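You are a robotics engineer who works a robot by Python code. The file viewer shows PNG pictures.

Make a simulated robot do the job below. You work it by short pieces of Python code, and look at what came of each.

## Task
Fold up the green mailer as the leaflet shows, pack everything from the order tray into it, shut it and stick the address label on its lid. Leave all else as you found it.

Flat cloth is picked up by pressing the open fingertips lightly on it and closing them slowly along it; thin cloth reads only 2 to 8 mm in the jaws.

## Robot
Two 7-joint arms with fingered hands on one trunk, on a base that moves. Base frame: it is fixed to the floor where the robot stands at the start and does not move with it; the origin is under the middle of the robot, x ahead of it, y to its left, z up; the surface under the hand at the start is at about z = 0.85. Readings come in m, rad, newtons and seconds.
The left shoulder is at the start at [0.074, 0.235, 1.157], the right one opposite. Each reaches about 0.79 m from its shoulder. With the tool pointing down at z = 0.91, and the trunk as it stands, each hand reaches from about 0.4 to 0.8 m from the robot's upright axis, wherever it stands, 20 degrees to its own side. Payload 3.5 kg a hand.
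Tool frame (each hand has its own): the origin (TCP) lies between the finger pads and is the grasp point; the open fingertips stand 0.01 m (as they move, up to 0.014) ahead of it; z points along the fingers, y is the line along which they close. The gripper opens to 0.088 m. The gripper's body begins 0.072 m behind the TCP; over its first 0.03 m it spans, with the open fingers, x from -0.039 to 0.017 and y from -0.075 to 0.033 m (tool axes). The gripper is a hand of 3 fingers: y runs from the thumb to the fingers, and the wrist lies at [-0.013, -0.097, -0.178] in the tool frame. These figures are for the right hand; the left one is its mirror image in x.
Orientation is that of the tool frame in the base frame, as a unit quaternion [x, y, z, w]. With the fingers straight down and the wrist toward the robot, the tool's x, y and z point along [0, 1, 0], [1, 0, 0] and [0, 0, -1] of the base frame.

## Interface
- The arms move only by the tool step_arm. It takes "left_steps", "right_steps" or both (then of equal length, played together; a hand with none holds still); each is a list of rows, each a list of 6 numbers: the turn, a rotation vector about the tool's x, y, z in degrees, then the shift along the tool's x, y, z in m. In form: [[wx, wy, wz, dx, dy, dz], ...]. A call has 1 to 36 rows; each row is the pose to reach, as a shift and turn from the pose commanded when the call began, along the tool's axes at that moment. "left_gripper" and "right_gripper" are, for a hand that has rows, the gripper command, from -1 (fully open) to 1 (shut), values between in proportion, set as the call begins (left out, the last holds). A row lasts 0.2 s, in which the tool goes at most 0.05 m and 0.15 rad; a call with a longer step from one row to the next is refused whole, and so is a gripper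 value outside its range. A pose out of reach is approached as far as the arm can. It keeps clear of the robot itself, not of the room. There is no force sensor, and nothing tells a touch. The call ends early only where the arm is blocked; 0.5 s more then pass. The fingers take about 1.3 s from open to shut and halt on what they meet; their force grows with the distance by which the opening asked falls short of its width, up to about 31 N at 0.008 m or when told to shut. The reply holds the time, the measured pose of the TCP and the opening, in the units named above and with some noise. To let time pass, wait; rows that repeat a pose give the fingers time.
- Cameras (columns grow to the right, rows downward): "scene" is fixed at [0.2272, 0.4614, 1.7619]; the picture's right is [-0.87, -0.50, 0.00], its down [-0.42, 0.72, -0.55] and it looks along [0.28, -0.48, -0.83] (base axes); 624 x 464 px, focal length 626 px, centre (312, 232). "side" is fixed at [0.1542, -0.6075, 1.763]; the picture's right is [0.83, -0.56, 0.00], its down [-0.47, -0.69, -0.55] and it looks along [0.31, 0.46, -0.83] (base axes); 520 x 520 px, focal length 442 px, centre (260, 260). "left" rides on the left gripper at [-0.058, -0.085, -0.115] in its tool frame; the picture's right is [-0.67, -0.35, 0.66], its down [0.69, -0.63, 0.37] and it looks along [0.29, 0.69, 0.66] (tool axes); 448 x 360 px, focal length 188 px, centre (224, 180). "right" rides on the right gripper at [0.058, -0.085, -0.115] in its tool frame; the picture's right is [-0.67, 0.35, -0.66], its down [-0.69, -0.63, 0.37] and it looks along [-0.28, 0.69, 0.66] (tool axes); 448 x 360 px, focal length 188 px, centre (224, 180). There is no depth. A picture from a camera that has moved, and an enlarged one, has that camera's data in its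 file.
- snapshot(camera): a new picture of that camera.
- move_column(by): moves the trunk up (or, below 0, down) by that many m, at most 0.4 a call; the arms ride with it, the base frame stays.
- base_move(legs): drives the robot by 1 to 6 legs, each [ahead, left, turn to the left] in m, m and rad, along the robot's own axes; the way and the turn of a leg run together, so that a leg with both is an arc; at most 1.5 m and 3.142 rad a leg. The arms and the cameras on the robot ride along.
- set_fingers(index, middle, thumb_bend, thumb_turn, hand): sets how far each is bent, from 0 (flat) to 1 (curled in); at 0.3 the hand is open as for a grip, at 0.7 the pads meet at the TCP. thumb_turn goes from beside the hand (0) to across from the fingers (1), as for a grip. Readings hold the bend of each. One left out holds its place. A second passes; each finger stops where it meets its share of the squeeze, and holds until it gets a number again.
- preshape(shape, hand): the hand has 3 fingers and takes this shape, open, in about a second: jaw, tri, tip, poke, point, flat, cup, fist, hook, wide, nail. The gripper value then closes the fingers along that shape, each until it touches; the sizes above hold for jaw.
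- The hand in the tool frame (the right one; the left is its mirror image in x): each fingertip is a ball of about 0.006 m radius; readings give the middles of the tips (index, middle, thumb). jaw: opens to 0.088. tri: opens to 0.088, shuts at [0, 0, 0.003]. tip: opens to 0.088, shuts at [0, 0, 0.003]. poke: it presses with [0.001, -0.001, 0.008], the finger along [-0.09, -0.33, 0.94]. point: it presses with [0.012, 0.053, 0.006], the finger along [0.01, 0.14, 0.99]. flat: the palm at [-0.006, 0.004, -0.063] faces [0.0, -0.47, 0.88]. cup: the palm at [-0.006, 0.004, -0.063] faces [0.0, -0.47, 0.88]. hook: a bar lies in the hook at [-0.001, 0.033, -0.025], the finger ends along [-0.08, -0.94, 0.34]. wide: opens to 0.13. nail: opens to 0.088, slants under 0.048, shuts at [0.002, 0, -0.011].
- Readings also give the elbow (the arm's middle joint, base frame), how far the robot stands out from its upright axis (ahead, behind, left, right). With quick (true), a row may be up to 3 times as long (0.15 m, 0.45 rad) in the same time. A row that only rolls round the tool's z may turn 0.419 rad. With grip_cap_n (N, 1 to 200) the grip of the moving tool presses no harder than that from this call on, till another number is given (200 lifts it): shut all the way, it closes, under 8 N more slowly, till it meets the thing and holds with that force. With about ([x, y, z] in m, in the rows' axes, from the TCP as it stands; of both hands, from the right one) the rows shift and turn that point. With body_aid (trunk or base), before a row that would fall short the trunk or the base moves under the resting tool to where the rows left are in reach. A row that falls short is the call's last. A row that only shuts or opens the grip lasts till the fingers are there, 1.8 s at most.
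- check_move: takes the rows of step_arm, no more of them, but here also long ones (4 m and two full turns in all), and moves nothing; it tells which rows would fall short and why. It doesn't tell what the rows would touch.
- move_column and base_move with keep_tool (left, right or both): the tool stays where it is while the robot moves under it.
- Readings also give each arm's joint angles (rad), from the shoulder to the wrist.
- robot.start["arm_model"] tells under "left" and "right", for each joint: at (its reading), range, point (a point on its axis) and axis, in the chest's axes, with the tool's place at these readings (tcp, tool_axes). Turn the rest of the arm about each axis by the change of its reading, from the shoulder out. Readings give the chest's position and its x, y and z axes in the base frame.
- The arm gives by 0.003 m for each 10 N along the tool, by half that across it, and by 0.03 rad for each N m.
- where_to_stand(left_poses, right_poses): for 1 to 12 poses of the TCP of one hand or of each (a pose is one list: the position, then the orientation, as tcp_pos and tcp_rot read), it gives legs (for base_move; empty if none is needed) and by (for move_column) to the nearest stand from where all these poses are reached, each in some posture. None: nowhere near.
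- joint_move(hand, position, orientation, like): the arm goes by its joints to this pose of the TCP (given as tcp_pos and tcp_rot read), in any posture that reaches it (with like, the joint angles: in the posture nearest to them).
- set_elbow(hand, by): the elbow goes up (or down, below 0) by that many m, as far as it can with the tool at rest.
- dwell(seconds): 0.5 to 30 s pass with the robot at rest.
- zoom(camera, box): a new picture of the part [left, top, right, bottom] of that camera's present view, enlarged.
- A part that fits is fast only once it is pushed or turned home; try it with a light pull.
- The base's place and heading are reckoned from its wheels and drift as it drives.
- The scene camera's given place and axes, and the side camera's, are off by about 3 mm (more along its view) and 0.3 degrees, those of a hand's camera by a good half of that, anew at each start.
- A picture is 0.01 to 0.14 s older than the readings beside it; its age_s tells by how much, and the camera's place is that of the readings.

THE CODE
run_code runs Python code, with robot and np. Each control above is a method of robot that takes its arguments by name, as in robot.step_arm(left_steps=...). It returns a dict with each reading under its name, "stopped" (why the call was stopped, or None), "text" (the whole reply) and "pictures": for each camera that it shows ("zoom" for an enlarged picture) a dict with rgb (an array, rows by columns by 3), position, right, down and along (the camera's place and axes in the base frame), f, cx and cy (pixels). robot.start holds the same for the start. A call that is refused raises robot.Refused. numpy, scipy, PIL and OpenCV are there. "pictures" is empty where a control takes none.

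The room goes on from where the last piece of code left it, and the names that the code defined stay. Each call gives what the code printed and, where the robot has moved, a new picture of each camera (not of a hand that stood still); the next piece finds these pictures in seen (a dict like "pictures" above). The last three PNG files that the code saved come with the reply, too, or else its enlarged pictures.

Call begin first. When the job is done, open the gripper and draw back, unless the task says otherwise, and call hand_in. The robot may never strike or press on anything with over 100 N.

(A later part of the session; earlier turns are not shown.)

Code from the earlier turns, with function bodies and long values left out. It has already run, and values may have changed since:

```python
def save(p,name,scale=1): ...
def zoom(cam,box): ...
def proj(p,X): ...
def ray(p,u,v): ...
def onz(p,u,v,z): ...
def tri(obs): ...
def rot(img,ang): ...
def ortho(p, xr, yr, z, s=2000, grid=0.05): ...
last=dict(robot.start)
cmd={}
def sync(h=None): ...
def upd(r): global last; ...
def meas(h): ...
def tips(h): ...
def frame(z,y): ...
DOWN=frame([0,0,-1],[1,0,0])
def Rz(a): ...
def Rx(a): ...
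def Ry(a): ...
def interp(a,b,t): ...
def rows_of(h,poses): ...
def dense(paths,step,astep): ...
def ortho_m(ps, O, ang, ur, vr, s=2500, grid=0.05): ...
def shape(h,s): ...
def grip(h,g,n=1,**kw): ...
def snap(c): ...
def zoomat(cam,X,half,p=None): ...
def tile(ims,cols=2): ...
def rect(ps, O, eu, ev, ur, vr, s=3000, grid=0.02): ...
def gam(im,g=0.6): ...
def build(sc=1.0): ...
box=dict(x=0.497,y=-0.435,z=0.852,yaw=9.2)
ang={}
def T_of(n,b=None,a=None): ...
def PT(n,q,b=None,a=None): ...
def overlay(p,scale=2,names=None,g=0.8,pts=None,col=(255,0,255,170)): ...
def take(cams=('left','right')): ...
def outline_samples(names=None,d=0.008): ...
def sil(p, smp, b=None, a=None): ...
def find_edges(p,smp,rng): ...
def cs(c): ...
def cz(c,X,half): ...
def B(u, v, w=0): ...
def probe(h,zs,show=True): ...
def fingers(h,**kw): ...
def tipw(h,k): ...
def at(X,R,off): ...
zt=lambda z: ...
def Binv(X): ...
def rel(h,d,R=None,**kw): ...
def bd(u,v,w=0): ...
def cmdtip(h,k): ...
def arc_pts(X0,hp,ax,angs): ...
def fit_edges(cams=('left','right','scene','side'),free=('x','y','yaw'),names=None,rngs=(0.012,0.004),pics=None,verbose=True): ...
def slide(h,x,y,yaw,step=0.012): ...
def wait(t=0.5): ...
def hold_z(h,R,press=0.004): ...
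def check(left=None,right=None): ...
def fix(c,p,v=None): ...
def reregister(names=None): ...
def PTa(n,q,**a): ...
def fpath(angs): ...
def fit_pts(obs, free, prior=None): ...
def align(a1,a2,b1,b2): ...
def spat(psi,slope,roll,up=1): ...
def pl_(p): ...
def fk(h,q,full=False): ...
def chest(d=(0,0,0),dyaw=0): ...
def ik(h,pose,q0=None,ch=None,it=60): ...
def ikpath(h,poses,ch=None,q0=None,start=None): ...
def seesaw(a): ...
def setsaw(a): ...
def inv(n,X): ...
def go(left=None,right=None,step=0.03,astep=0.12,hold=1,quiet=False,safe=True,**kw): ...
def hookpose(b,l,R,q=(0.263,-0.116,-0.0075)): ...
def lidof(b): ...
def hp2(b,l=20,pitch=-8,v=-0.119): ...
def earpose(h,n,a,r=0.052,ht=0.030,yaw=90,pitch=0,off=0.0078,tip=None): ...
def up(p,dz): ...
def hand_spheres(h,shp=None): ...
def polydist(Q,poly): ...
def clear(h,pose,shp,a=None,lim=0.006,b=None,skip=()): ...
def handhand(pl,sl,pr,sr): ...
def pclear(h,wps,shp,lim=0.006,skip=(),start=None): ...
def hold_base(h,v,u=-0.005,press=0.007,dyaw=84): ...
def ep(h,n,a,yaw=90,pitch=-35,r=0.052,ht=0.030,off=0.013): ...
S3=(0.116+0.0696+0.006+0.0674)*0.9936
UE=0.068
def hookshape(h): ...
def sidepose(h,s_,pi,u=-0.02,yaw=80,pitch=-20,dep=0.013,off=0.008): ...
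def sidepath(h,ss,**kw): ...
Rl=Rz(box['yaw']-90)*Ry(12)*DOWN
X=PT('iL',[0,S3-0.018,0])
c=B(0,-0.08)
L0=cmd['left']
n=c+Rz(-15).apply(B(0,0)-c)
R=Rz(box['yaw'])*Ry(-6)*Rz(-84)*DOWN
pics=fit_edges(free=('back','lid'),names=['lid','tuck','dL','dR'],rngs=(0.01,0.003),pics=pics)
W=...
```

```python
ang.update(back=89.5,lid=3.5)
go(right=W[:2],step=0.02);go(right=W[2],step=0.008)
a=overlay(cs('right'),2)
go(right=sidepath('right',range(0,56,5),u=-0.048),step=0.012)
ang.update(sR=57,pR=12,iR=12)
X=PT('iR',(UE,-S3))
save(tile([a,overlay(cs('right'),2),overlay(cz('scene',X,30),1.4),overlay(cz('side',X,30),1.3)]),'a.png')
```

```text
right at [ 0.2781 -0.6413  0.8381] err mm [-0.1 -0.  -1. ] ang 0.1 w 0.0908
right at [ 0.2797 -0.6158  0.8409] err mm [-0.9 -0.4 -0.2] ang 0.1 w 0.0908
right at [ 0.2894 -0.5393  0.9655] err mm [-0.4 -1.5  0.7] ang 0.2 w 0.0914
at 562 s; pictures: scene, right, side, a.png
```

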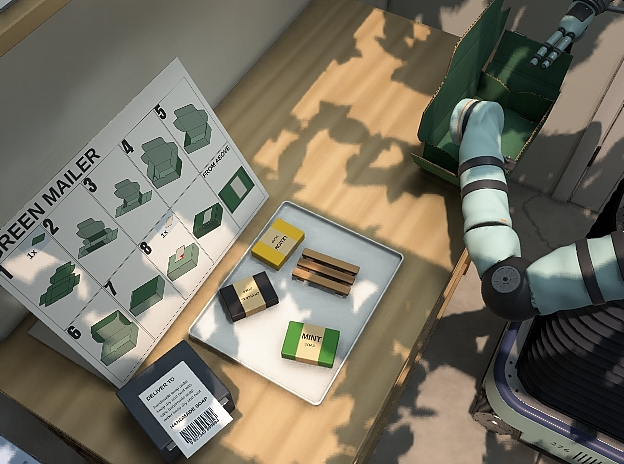

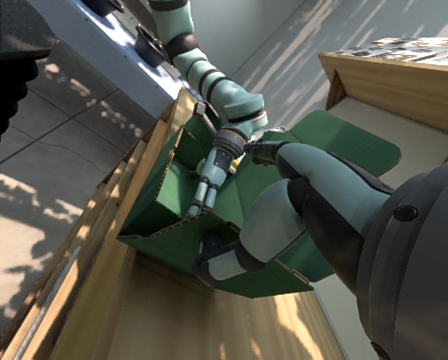

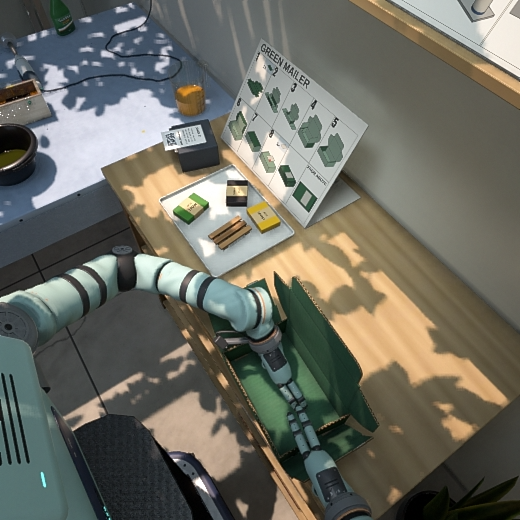

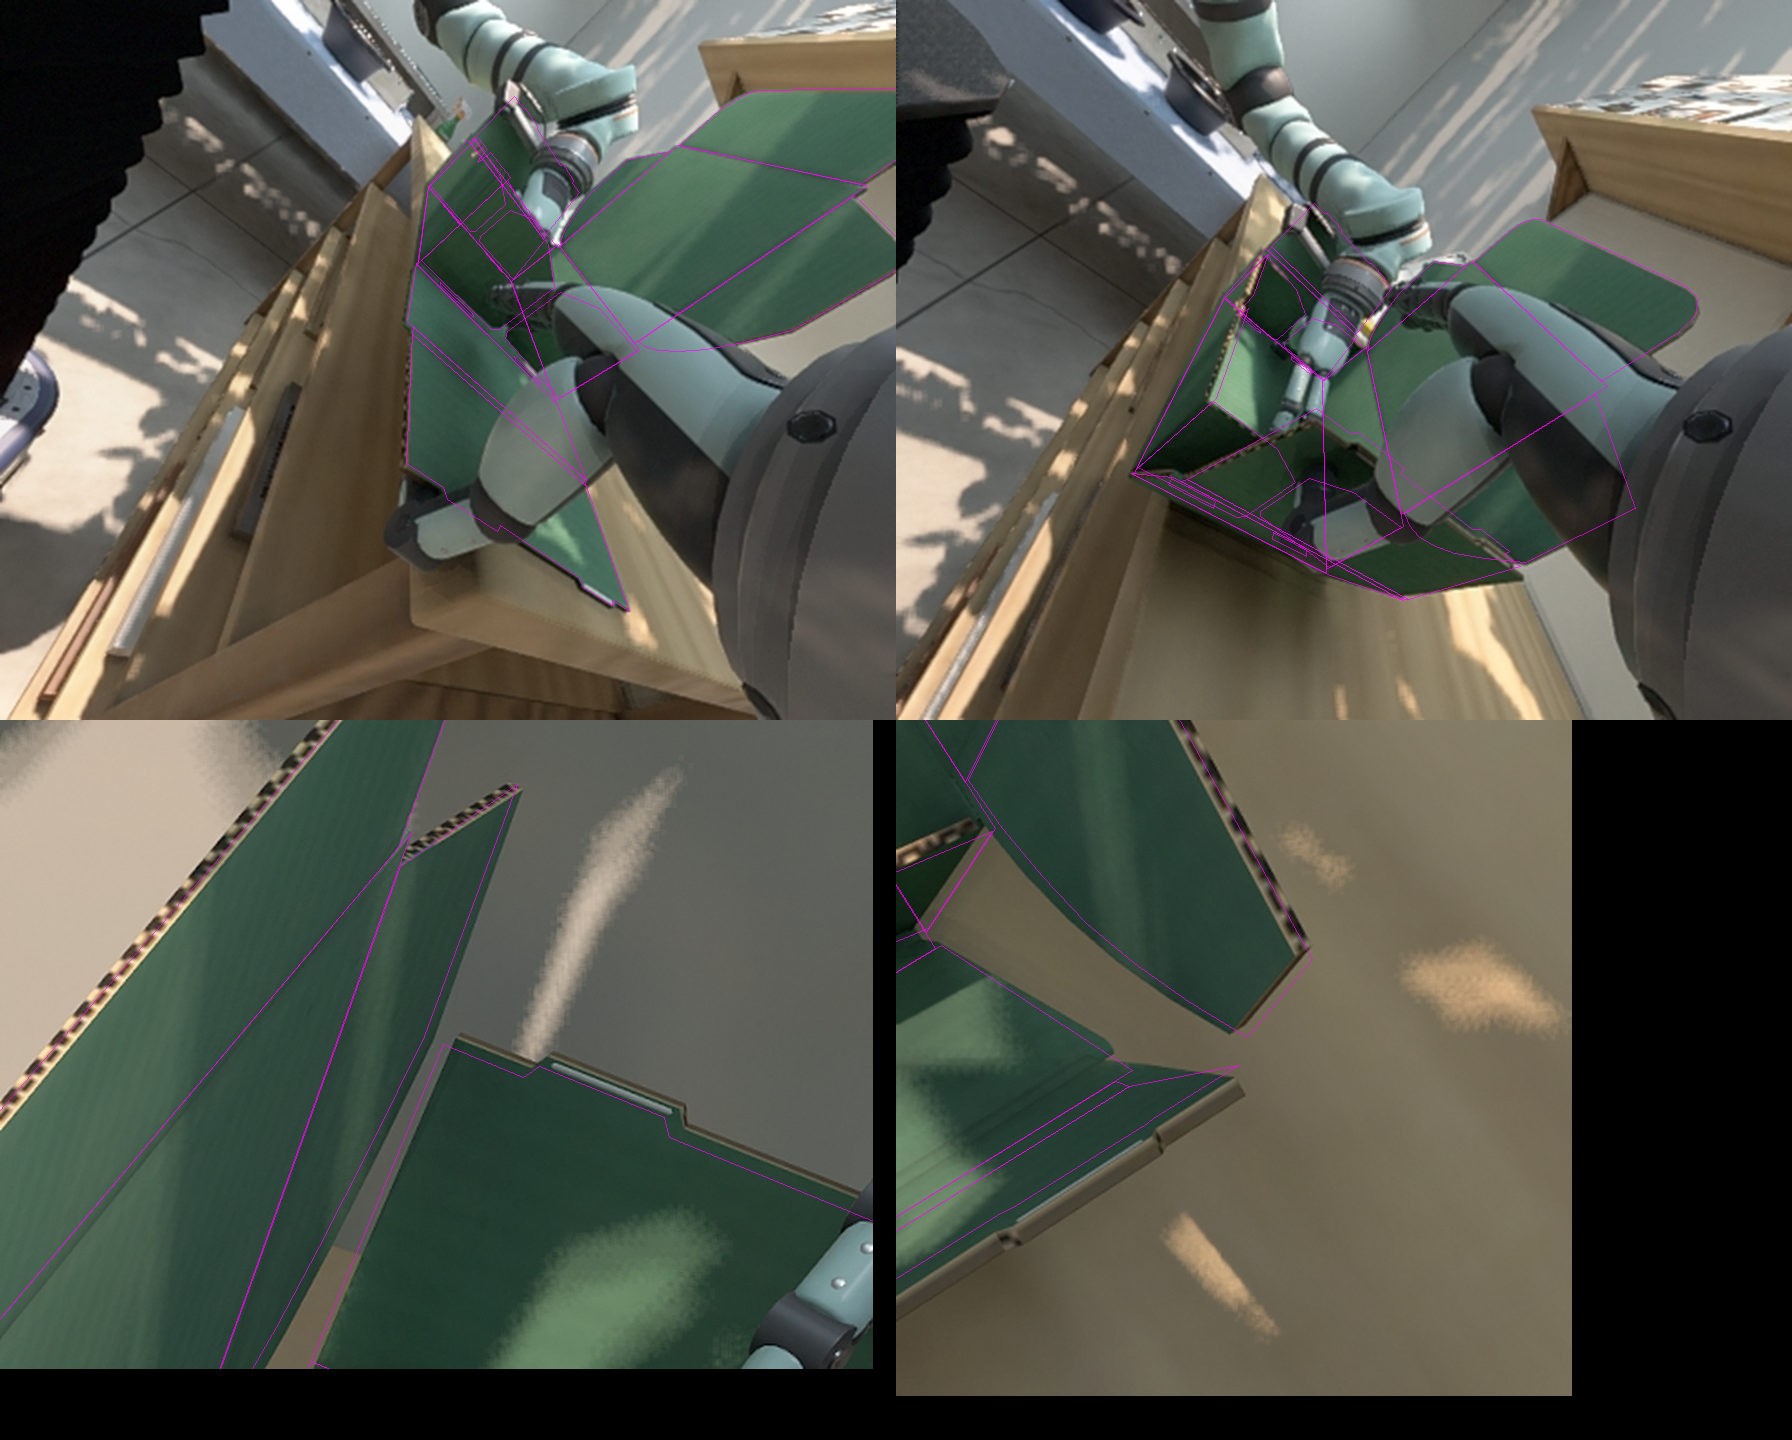

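```python
go(right=sidepath('right',[60,65,70],u=-0.048),step=0.008)
ang.update(sR=72,pR=11,iR=11)
X=PT('iR',(UE,-S3));a=overlay(cz('scene',X,40),1.4)
go(right=sidepath('right',[75,80,85,90],u=-0.045),step=0.008);wait(1)
ang.update(sR=90,pR=14,iR=14)
b=overlay(cz('side',B(0,-0.11,0.07),50),1.3);c=overlay(cs('left'),2)
go(right=[sidepose('right',90-30*t,14-11*t,u=-0.045,pitch=-25,dep=0.016) for t in np.linspace(0,1,6)]+[sidepose('right',52,2,u=-0.045,pitch=-25,dep=0.016)],step=0.012)
ang.update(sR=60,pR=2,iR=2)
d=overlay(cs('right'),2)
save(tile([a,b,c,d]),'a.png')
go(right=[(cmd['right'][0]+[0.01,-0.01,0.06],None),(cmd['right'][0]+[0.02,-0.07,0.07],None)])
```

```text
right at [ 0.2921 -0.5085  0.9766] err mm [-0.6 -1.4  0.7] ang 0.3 w 0.0913
right at [ 0.2991 -0.465   0.9782] err mm [-0.6 -0.8  0.7] ang 0.2 w 0.0914
right at [ 0.2896 -0.5644  0.9514] err mm [-0.8 -1.1  0.5] ang 0.2 w 0.0912
right at [ 0.3083 -0.6342  1.0215] err mm [-2.1 -0.9  0.6] ang 0.1 w 0.0912
at 572 s; pictures: scene, right, side, a.png
```

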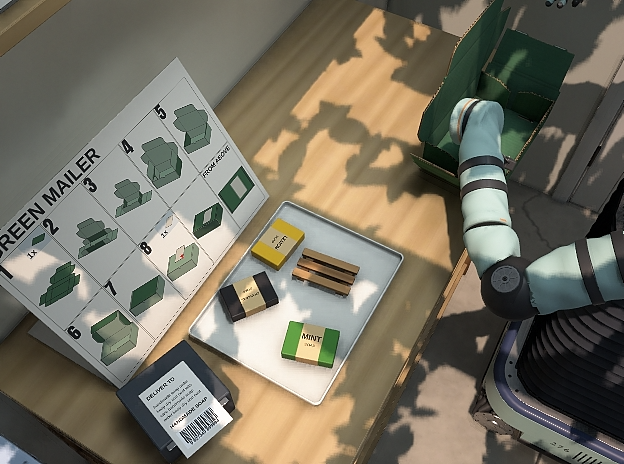

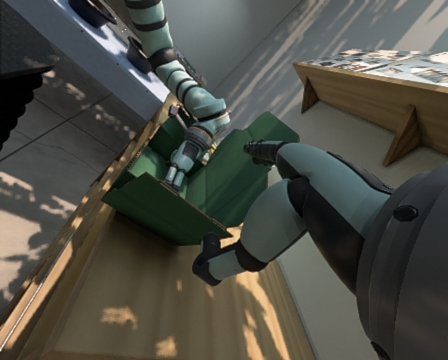

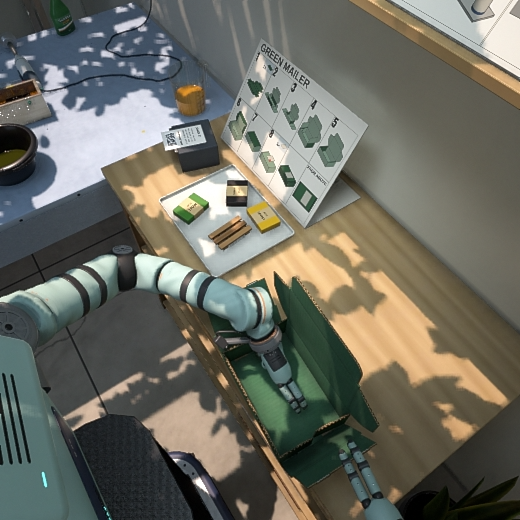

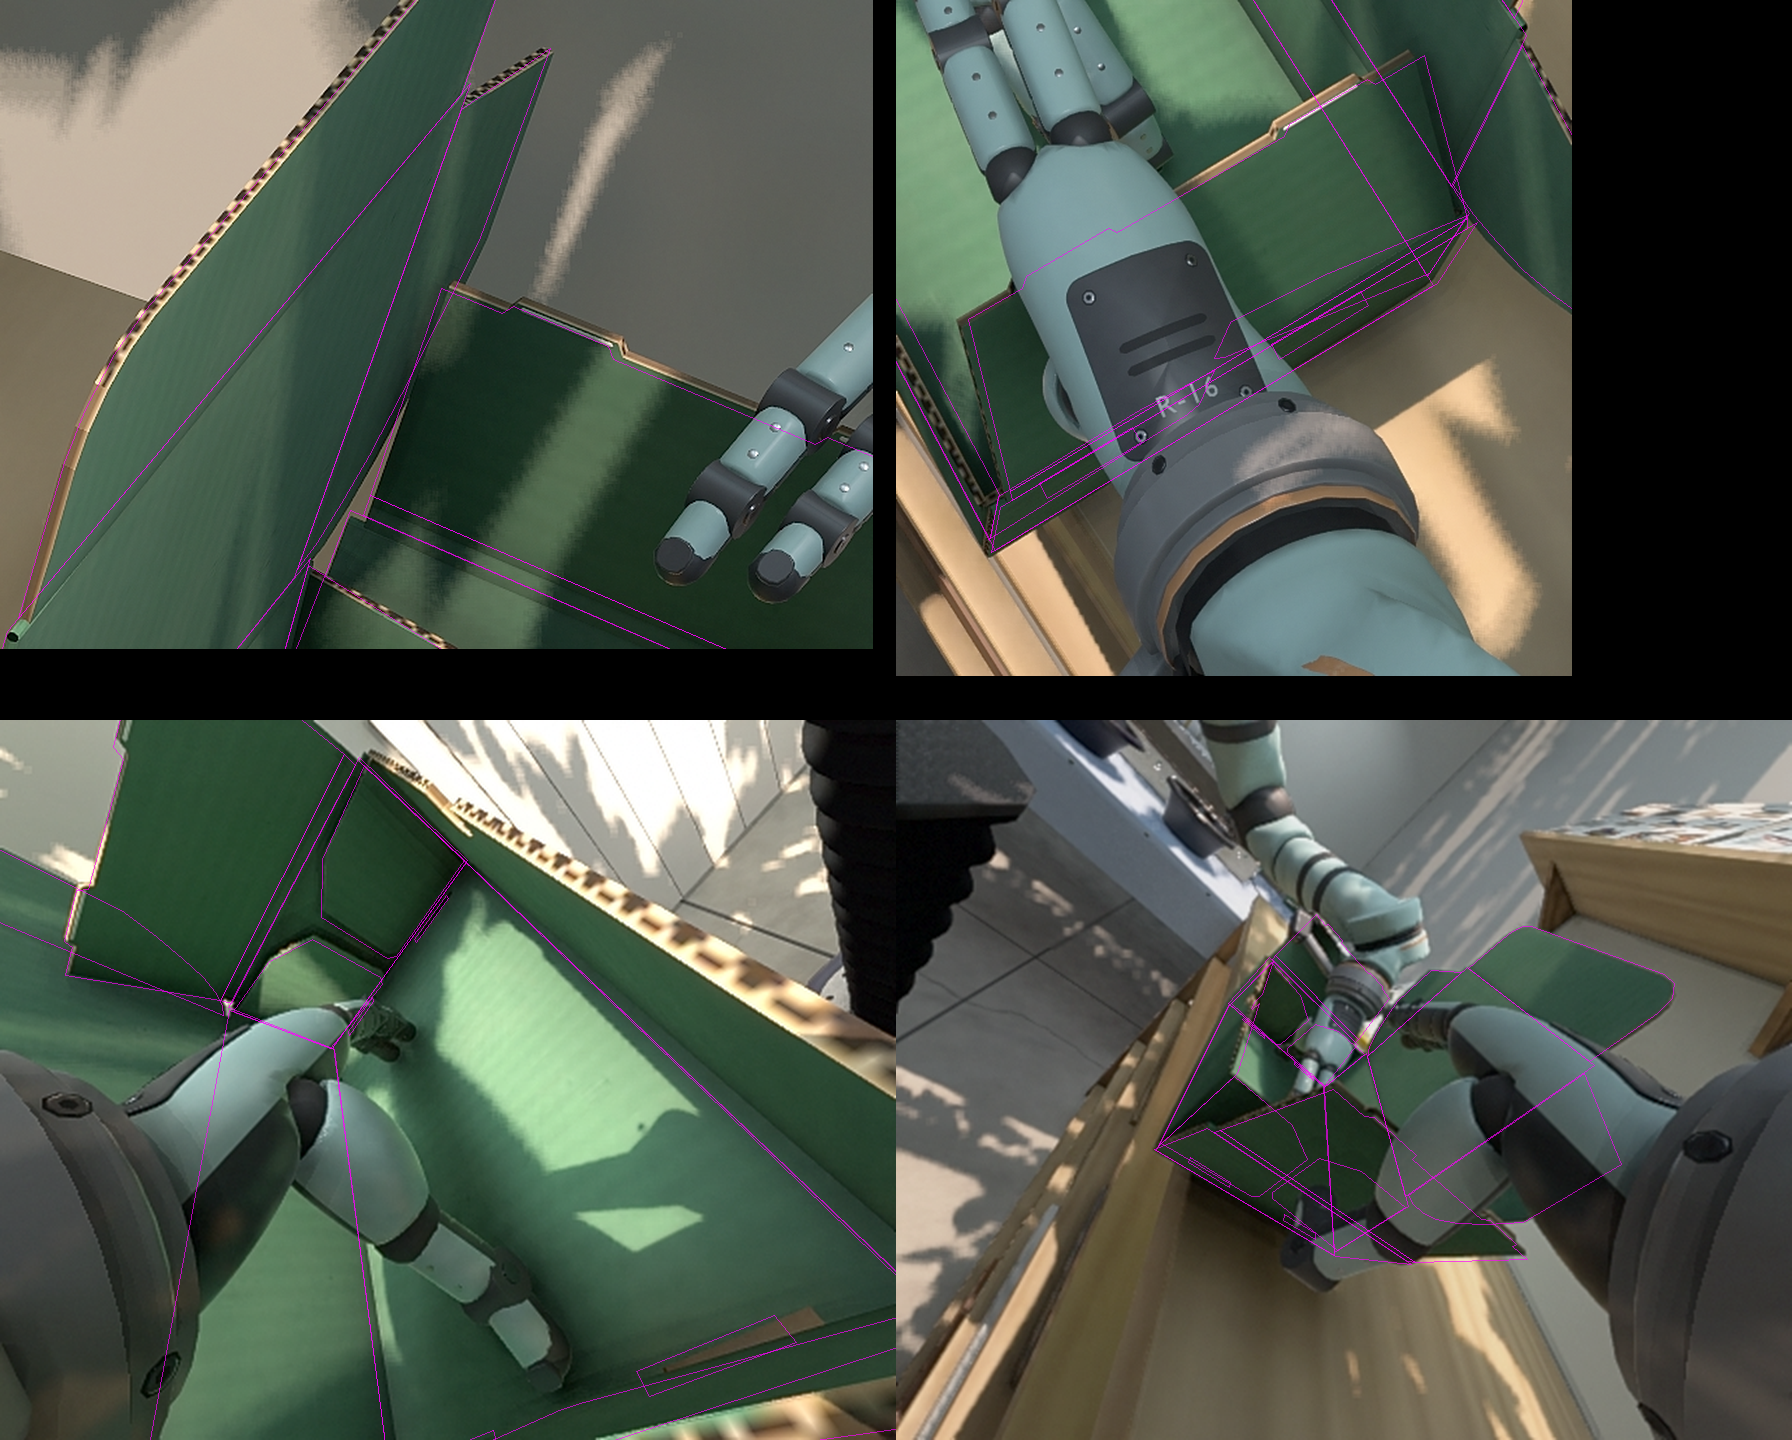

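```python
go(left=up(cmd['left'],0.02),step=0.006,quiet=True)
go(left=[up(cmd['left'],0.14)],step=0.02)
shape('left','jaw');shape('right','jaw');grip('left',0.0,3);grip('right',0.0,3)
go(left=([0.33,-0.22,1.035],Rz(-85)*DOWN),right=([0.31,-0.585,1.035],Rz(75)*DOWN))
pics=fit_edges(free=('x','y','yaw','sL','sR'),names=['sR','iR','sL','iL','lid','tuck'],rngs=(0.012,0.006,0.003))
save(tile([overlay(pics[0],2),overlay(pics[1],2)]),'a.png')
```

```text
left at [ 0.352  -0.3772  1.0017] err mm [-0.5 -0.5  1.2] ang 0.2 w 0.1297
left jaw [0.3, 0.29, 0.23, 1.0] [[-0.0049, 0.0506, 0.0023], [0.0083, 0.0521, 0.002], [0.0005, -0.0507, 0.0008]] 0.0846
right jaw [0.32, 0.29, 0.33, 0.98] [[0.0054, 0.0487, 0.0013], [-0.0088, 0.051, 0.0033], [0.0011, -0.0494, 0.0018]] 0.083
left grip 0.0 [0.5, 0.5, 0.5, 1.0] [[-0.0052, 0.0283, 0.0033], [0.0091, 0.0279, 0.0036], [0.0006, -0.0282, 0.0026]] 0.0435
right grip 0.0 [0.5, 0.5, 0.5, 1.0] [[0.0047, 0.0272, 0.0031], [-0.0091, 0.0278, 0.0048], [0.0002, -0.0291, 0.0029]] 0.0429
left at [ 0.3296 -0.2216  1.0337] err mm [-0.4 -1.6 -1.3] ang 0.1 w 0.0438
right at [ 0.309  -0.5838  1.0375] err mm [-1.   1.2  2.5] ang 0.4 w 0.0429
{'x': 0.3421, 'y': -0.4013, 'z': 0.8515, 'yaw': -4.5898, 'pitch': 0.0} {'front': 90, 'back': 89.5, 'lid': 3.5, 'feR': 91, 'beR': 98, 'feL': 94, 'beL': 90, 'sL': 53.5, 'pL': 2, 'iL': 2, 'sR': 62.9, 'pR': 2, 'iR': 2} med 0.71 [13, 12, 14, 52]
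at 584 s; pictures: scene, right, left, side, a.png
```

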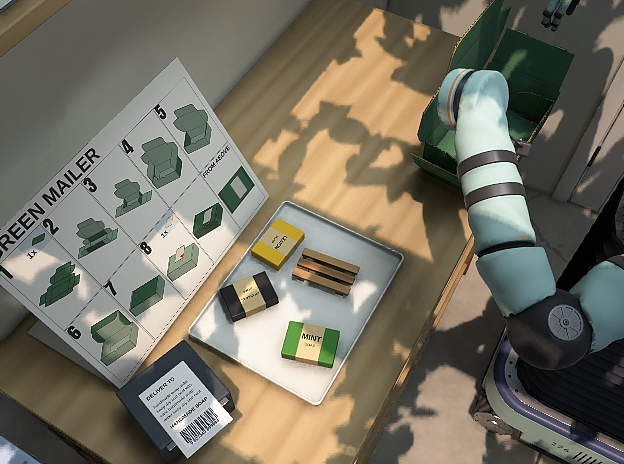

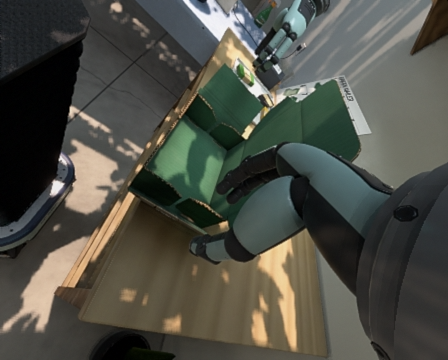

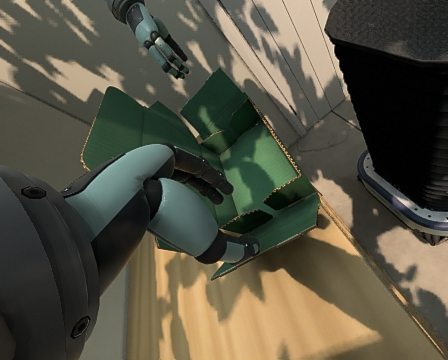

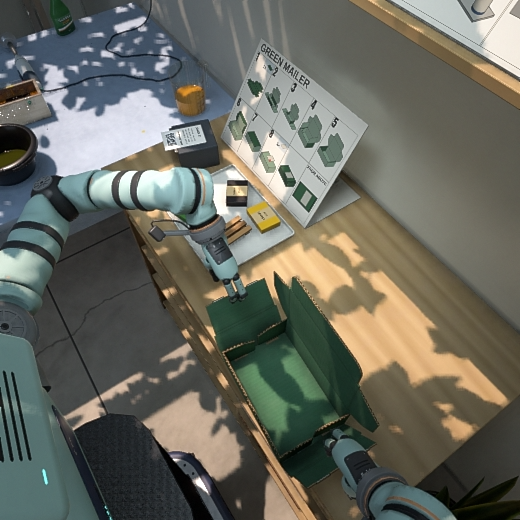

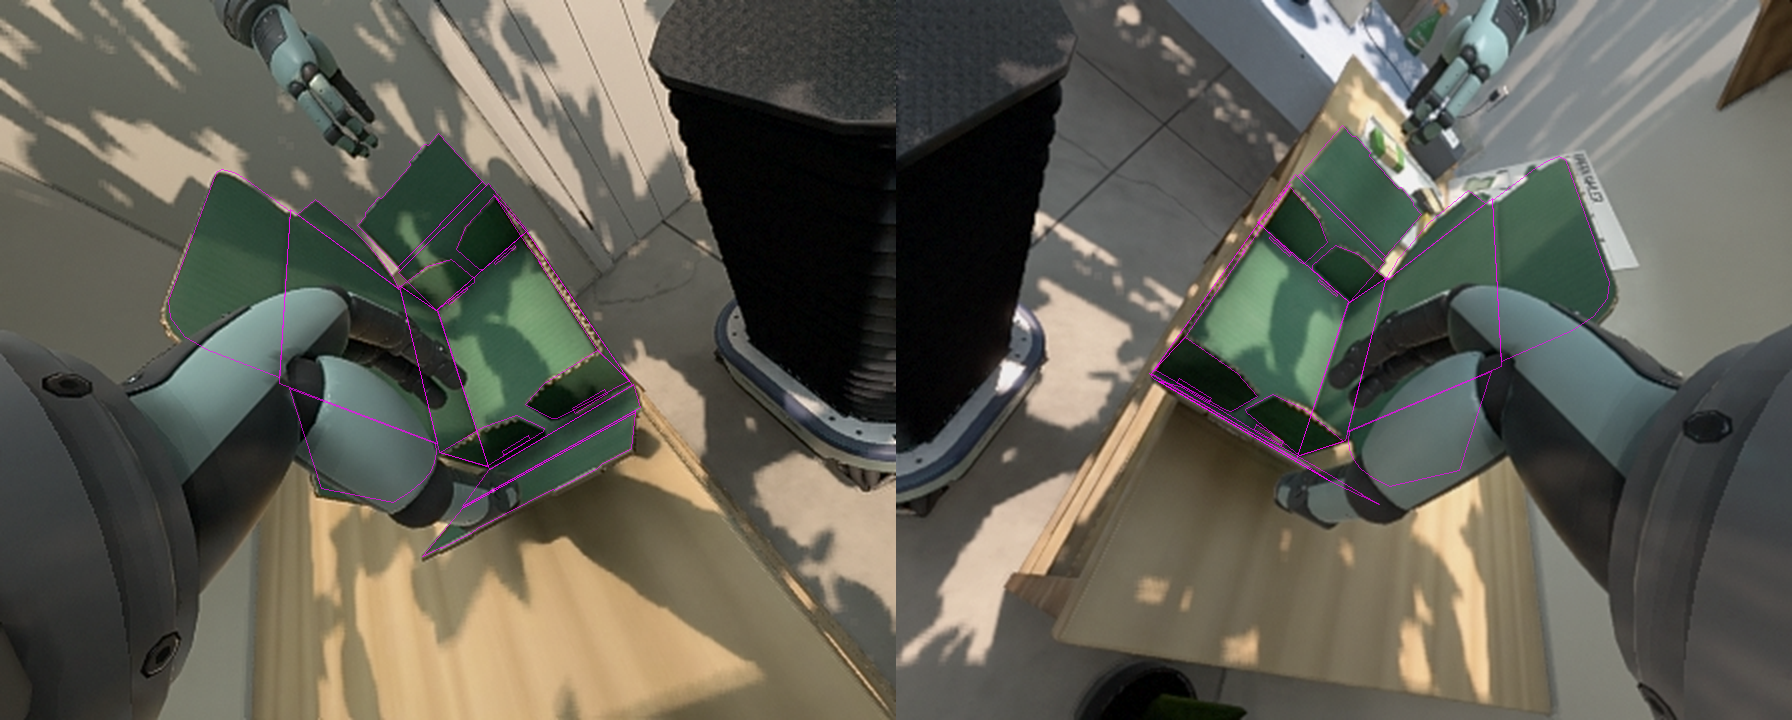

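```python
import inspect
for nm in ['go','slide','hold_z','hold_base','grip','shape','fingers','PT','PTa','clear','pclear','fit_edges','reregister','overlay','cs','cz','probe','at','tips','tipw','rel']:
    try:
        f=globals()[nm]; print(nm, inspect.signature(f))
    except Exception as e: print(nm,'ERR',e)
print(box,ang)
print(meas('left'),meas('right'))
a=cs('scene'); b=cs('side')
save(overlay(a,2),'a'); save(overlay(b,2),'b')
```

```text
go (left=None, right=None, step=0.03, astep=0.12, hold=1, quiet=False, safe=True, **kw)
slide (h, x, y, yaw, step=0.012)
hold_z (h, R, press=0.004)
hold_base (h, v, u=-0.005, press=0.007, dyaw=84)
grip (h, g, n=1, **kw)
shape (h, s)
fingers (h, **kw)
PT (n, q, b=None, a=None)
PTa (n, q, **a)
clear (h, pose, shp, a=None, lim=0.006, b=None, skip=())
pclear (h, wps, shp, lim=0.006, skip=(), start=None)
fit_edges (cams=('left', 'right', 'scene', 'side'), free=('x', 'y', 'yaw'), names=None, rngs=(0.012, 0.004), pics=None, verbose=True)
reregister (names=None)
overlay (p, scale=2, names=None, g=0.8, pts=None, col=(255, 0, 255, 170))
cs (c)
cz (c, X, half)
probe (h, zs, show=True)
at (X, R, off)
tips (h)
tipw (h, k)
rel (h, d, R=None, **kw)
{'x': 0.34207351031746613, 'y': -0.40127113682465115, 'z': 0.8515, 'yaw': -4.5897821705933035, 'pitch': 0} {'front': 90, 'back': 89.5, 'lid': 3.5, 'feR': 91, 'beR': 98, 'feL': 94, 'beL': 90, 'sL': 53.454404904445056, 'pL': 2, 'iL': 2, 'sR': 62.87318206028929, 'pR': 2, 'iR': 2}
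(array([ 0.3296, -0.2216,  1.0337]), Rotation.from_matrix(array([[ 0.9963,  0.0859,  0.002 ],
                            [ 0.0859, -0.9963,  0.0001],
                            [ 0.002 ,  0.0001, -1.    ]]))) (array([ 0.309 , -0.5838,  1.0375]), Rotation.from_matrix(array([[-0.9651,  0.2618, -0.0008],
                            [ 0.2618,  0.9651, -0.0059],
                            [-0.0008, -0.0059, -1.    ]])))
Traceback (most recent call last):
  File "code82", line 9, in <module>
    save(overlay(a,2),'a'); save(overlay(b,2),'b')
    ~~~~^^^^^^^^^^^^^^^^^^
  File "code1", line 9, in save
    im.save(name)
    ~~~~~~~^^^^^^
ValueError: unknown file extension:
at 584 s; pictures: none, as the robot has not moved
```

```python
save(overlay(a,2),'a.png'); save(overlay(b,2),'b.png')
```

```text
at 584 s; pictures: a.png, b.png
```

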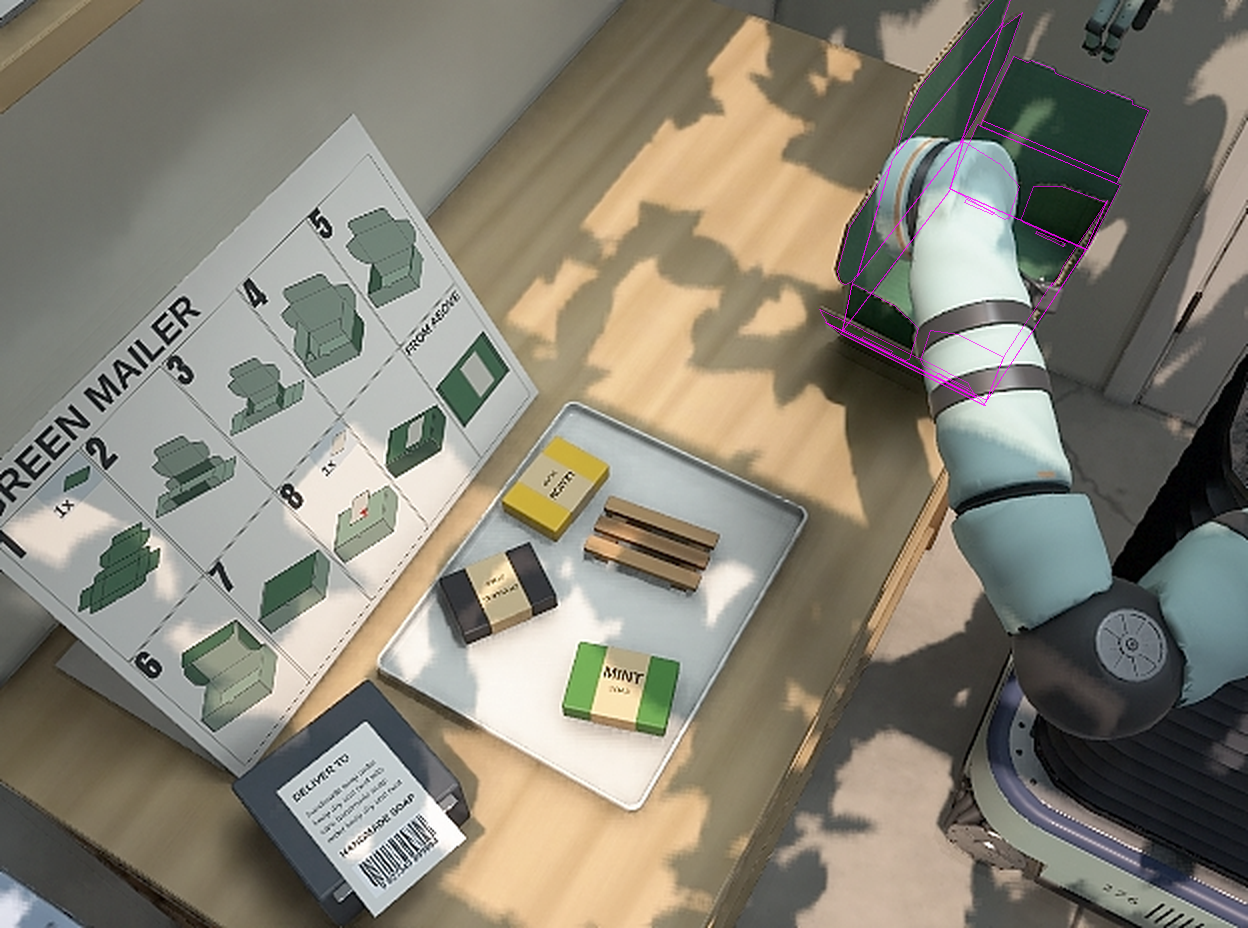

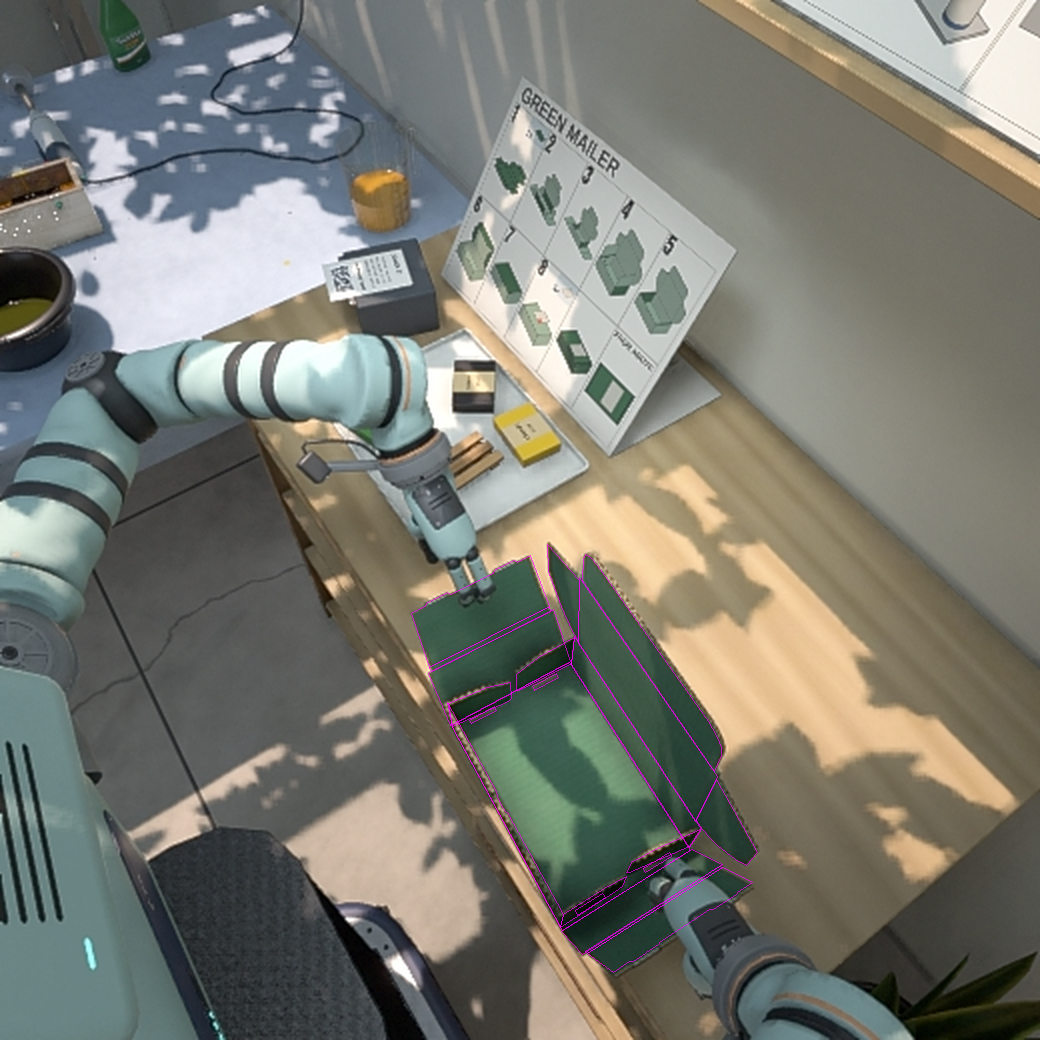

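```python
W={}
for h,n,s in (('left','iL',1),('right','iR',-1)):
    X=PT(n,[0,s*(S3-0.018),0]);R=Rz(box['yaw']-s*90)*Ry(12)*DOWN
    print(h,X,R.apply([0,0,1]),R.apply([0,1,0]), 'panel dir',T_of(n)[0].apply([0,s,0]))
    W[h]=[(X-R.apply([0,0,0.06]),R),(X,R)]
    pclear(h,W[h],0.043,lim=0.004)
print(cmd)
```

```text
left [ 0.357  -0.2157  0.9532] [ 0.0166  0.2072 -0.9781] [-0.0783 -0.975  -0.2079] panel dir [0.043  0.5362 0.843 ]
left path clear
right [ 0.3286 -0.5693  0.9635] [-0.0166 -0.2072 -0.9781] [ 0.0783  0.975  -0.2079] panel dir [-0.0314 -0.3915  0.9196]
right path clear
{'left': (array([ 0.33 , -0.22 ,  1.035]), Rotation.from_matrix(array([[ 0.9962,  0.0872, -0.    ],
                            [ 0.0872, -0.9962,  0.    ],
                            [-0.    , -0.    , -1.    ]]))), 'right': (array([ 0.31 , -0.585,  1.035]), Rotation.from_matrix(array([[-0.9659,  0.2588, -0.    ],
                            [ 0.2588,  0.9659,  0.    ],
                            [ 0.    , -0.    , -1.    ]])))}
at 584 s; pictures: none, as the robot has not moved
```

```python
for tilt in (-20,-10,0,12):
    for h,n,s in (('left','iL',1),('right','iR',-1)):
        X=PT(n,[0,s*(S3-0.018),0]);R=Rz(box['yaw']-s*90)*Ry(tilt)*DOWN
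        Rr=Rz(-box['yaw']);c0=np.array([box['x'],box['y'],0]);c1=np.array([0.39,-0.41,0])
        w=[(X-R.apply([0,0,0.06]),R),(X,R),(c1+Rr.apply(X-c0),Rr*R)]
        t=robot.check_move(**{h+'_steps':rows_of(h,w)})['text']
        print(tilt,h,t.split('fingertips at')[0][:200])
```

```text
-20 left every row is in reach
left 
-20 right every row is in reach
right 
-10 left every row is in reach
left 
-10 right every row is in reach
right 
0 left every row is in reach
left 
0 right every row is in reach
right 
12 left every row is in reach
left 
12 right every row is in reach
right
at 584 s; pictures: scene, side
```

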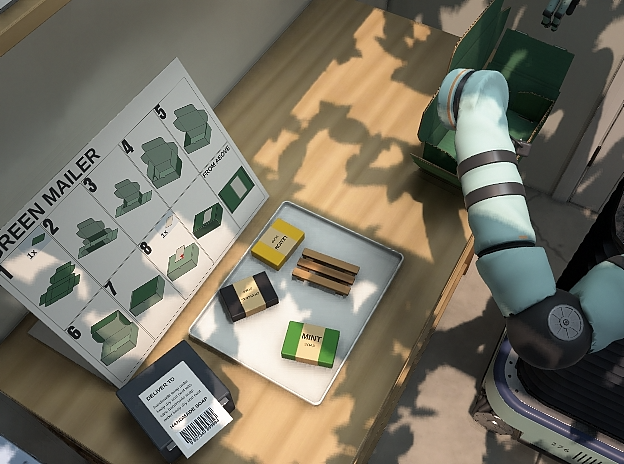

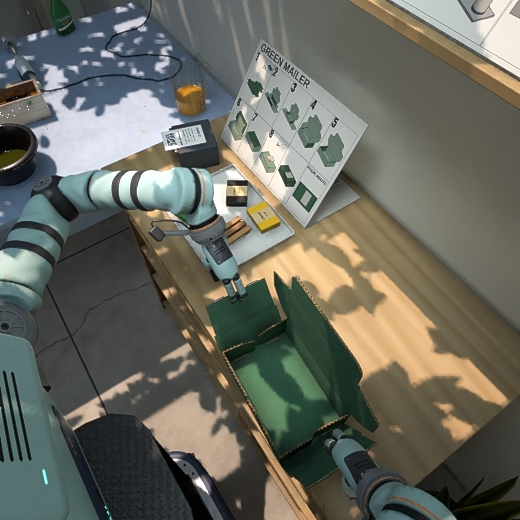

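```python
W={}
for h,n,s in (('left','iL',1),('right','iR',-1)):
    X=PT(n,[0,s*(S3-0.018),0]);R=Rz(box['yaw']-s*90)*Ry(-12)*DOWN
    W[h]=[(X-R.apply([0,0,0.06]),R),(X,R)]
    pclear(h,W[h],0.043,lim=0.004)
go(left=W['left'],right=W['right'],step=0.02)
a=cs('side');l=cs('left');r=cs('right')
save(overlay(a,2),'a.png'); save(tile([overlay(l,1.5),overlay(r,1.5)]),'b.png')
```

```text
left path clear
right path clear
left at [ 0.3577 -0.2165  0.9528] err mm [ 0.7 -0.8 -0.4] ang 0.3 w 0.0438
right at [ 0.3277 -0.5676  0.9654] err mm [-0.9  1.7  1.9] ang 0.2 w 0.0429
at 587 s; pictures: scene, right, left, side, a.png, b.png
```

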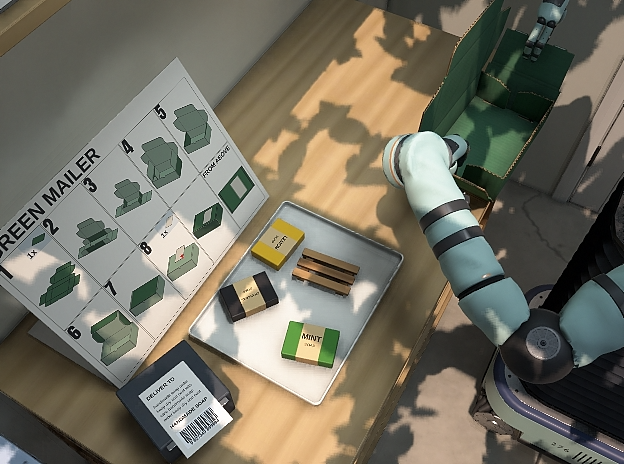

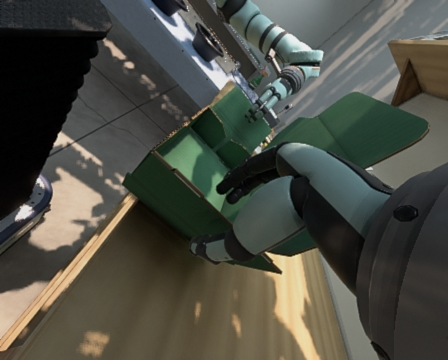

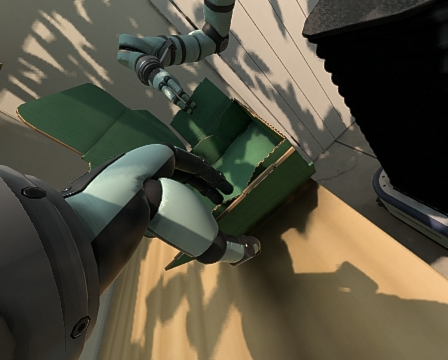

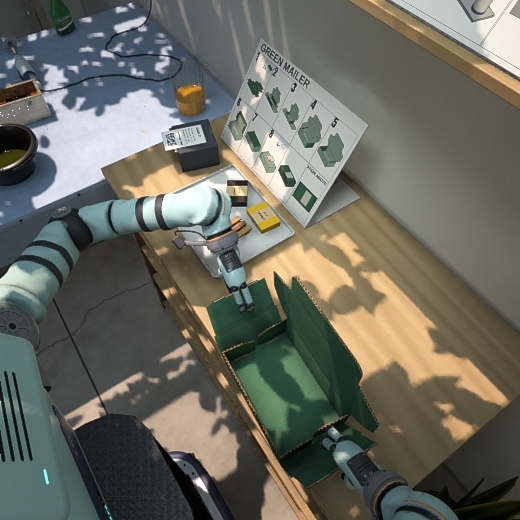

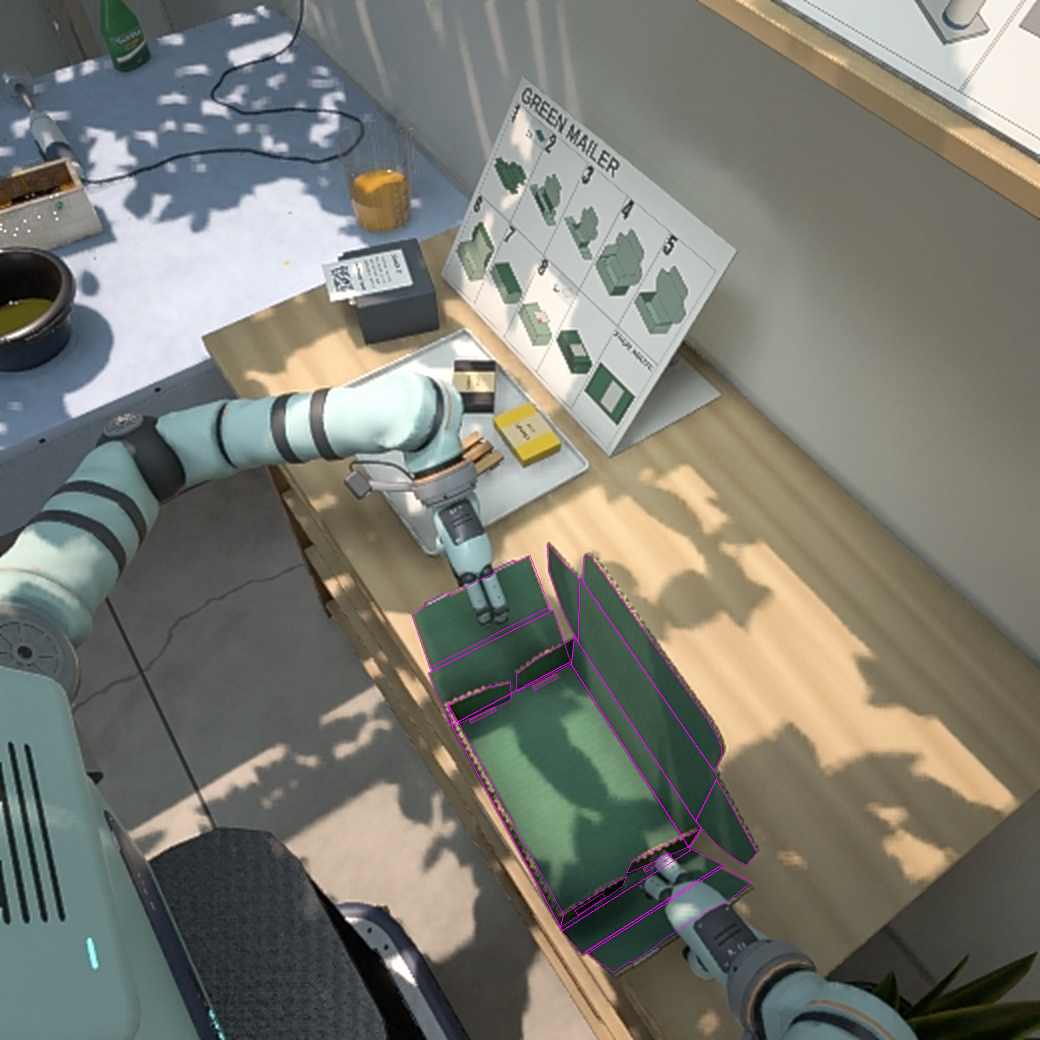

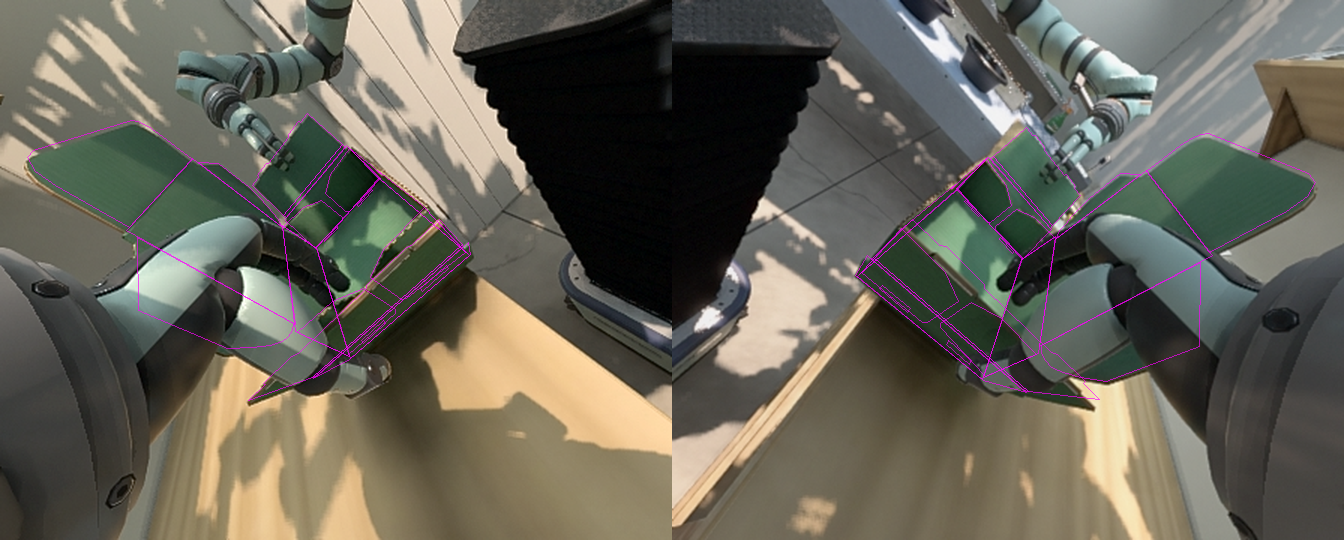

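```python
r=upd(robot.step_arm(left_steps=[[0]*6],right_steps=[[0]*6],left_gripper=1,right_gripper=1,grip_cap_n=12))
wait(0.5)
print(last['left_grip_width'],last['right_grip_width'],last['left_fingertips'],last['right_fingertips'])
slide(['left','right'],0.39,-0.41,0)
a=cs('side');save(overlay(a,2),'a.png')
```

```text
0.0007 0.0 [[-0.004, 0.0036, 0.003], [0.0097, 0.0042, 0.0037], [-0.0008, -0.0079, 0.0019]] [[0.0041, 0.0025, 0.0033], [-0.0098, 0.0042, 0.0024], [-0.0005, -0.0081, 0.0033]]
left at [ 0.391  -0.2238  0.9544] err mm [1.  0.  1.2] ang 0.2 w 0.0007
right at [ 0.3901 -0.5779  0.9641] err mm [0.1 0.7 0.6] ang 0.4 w 0.0
at 591 s; pictures: scene, right, left, side, a.png
```

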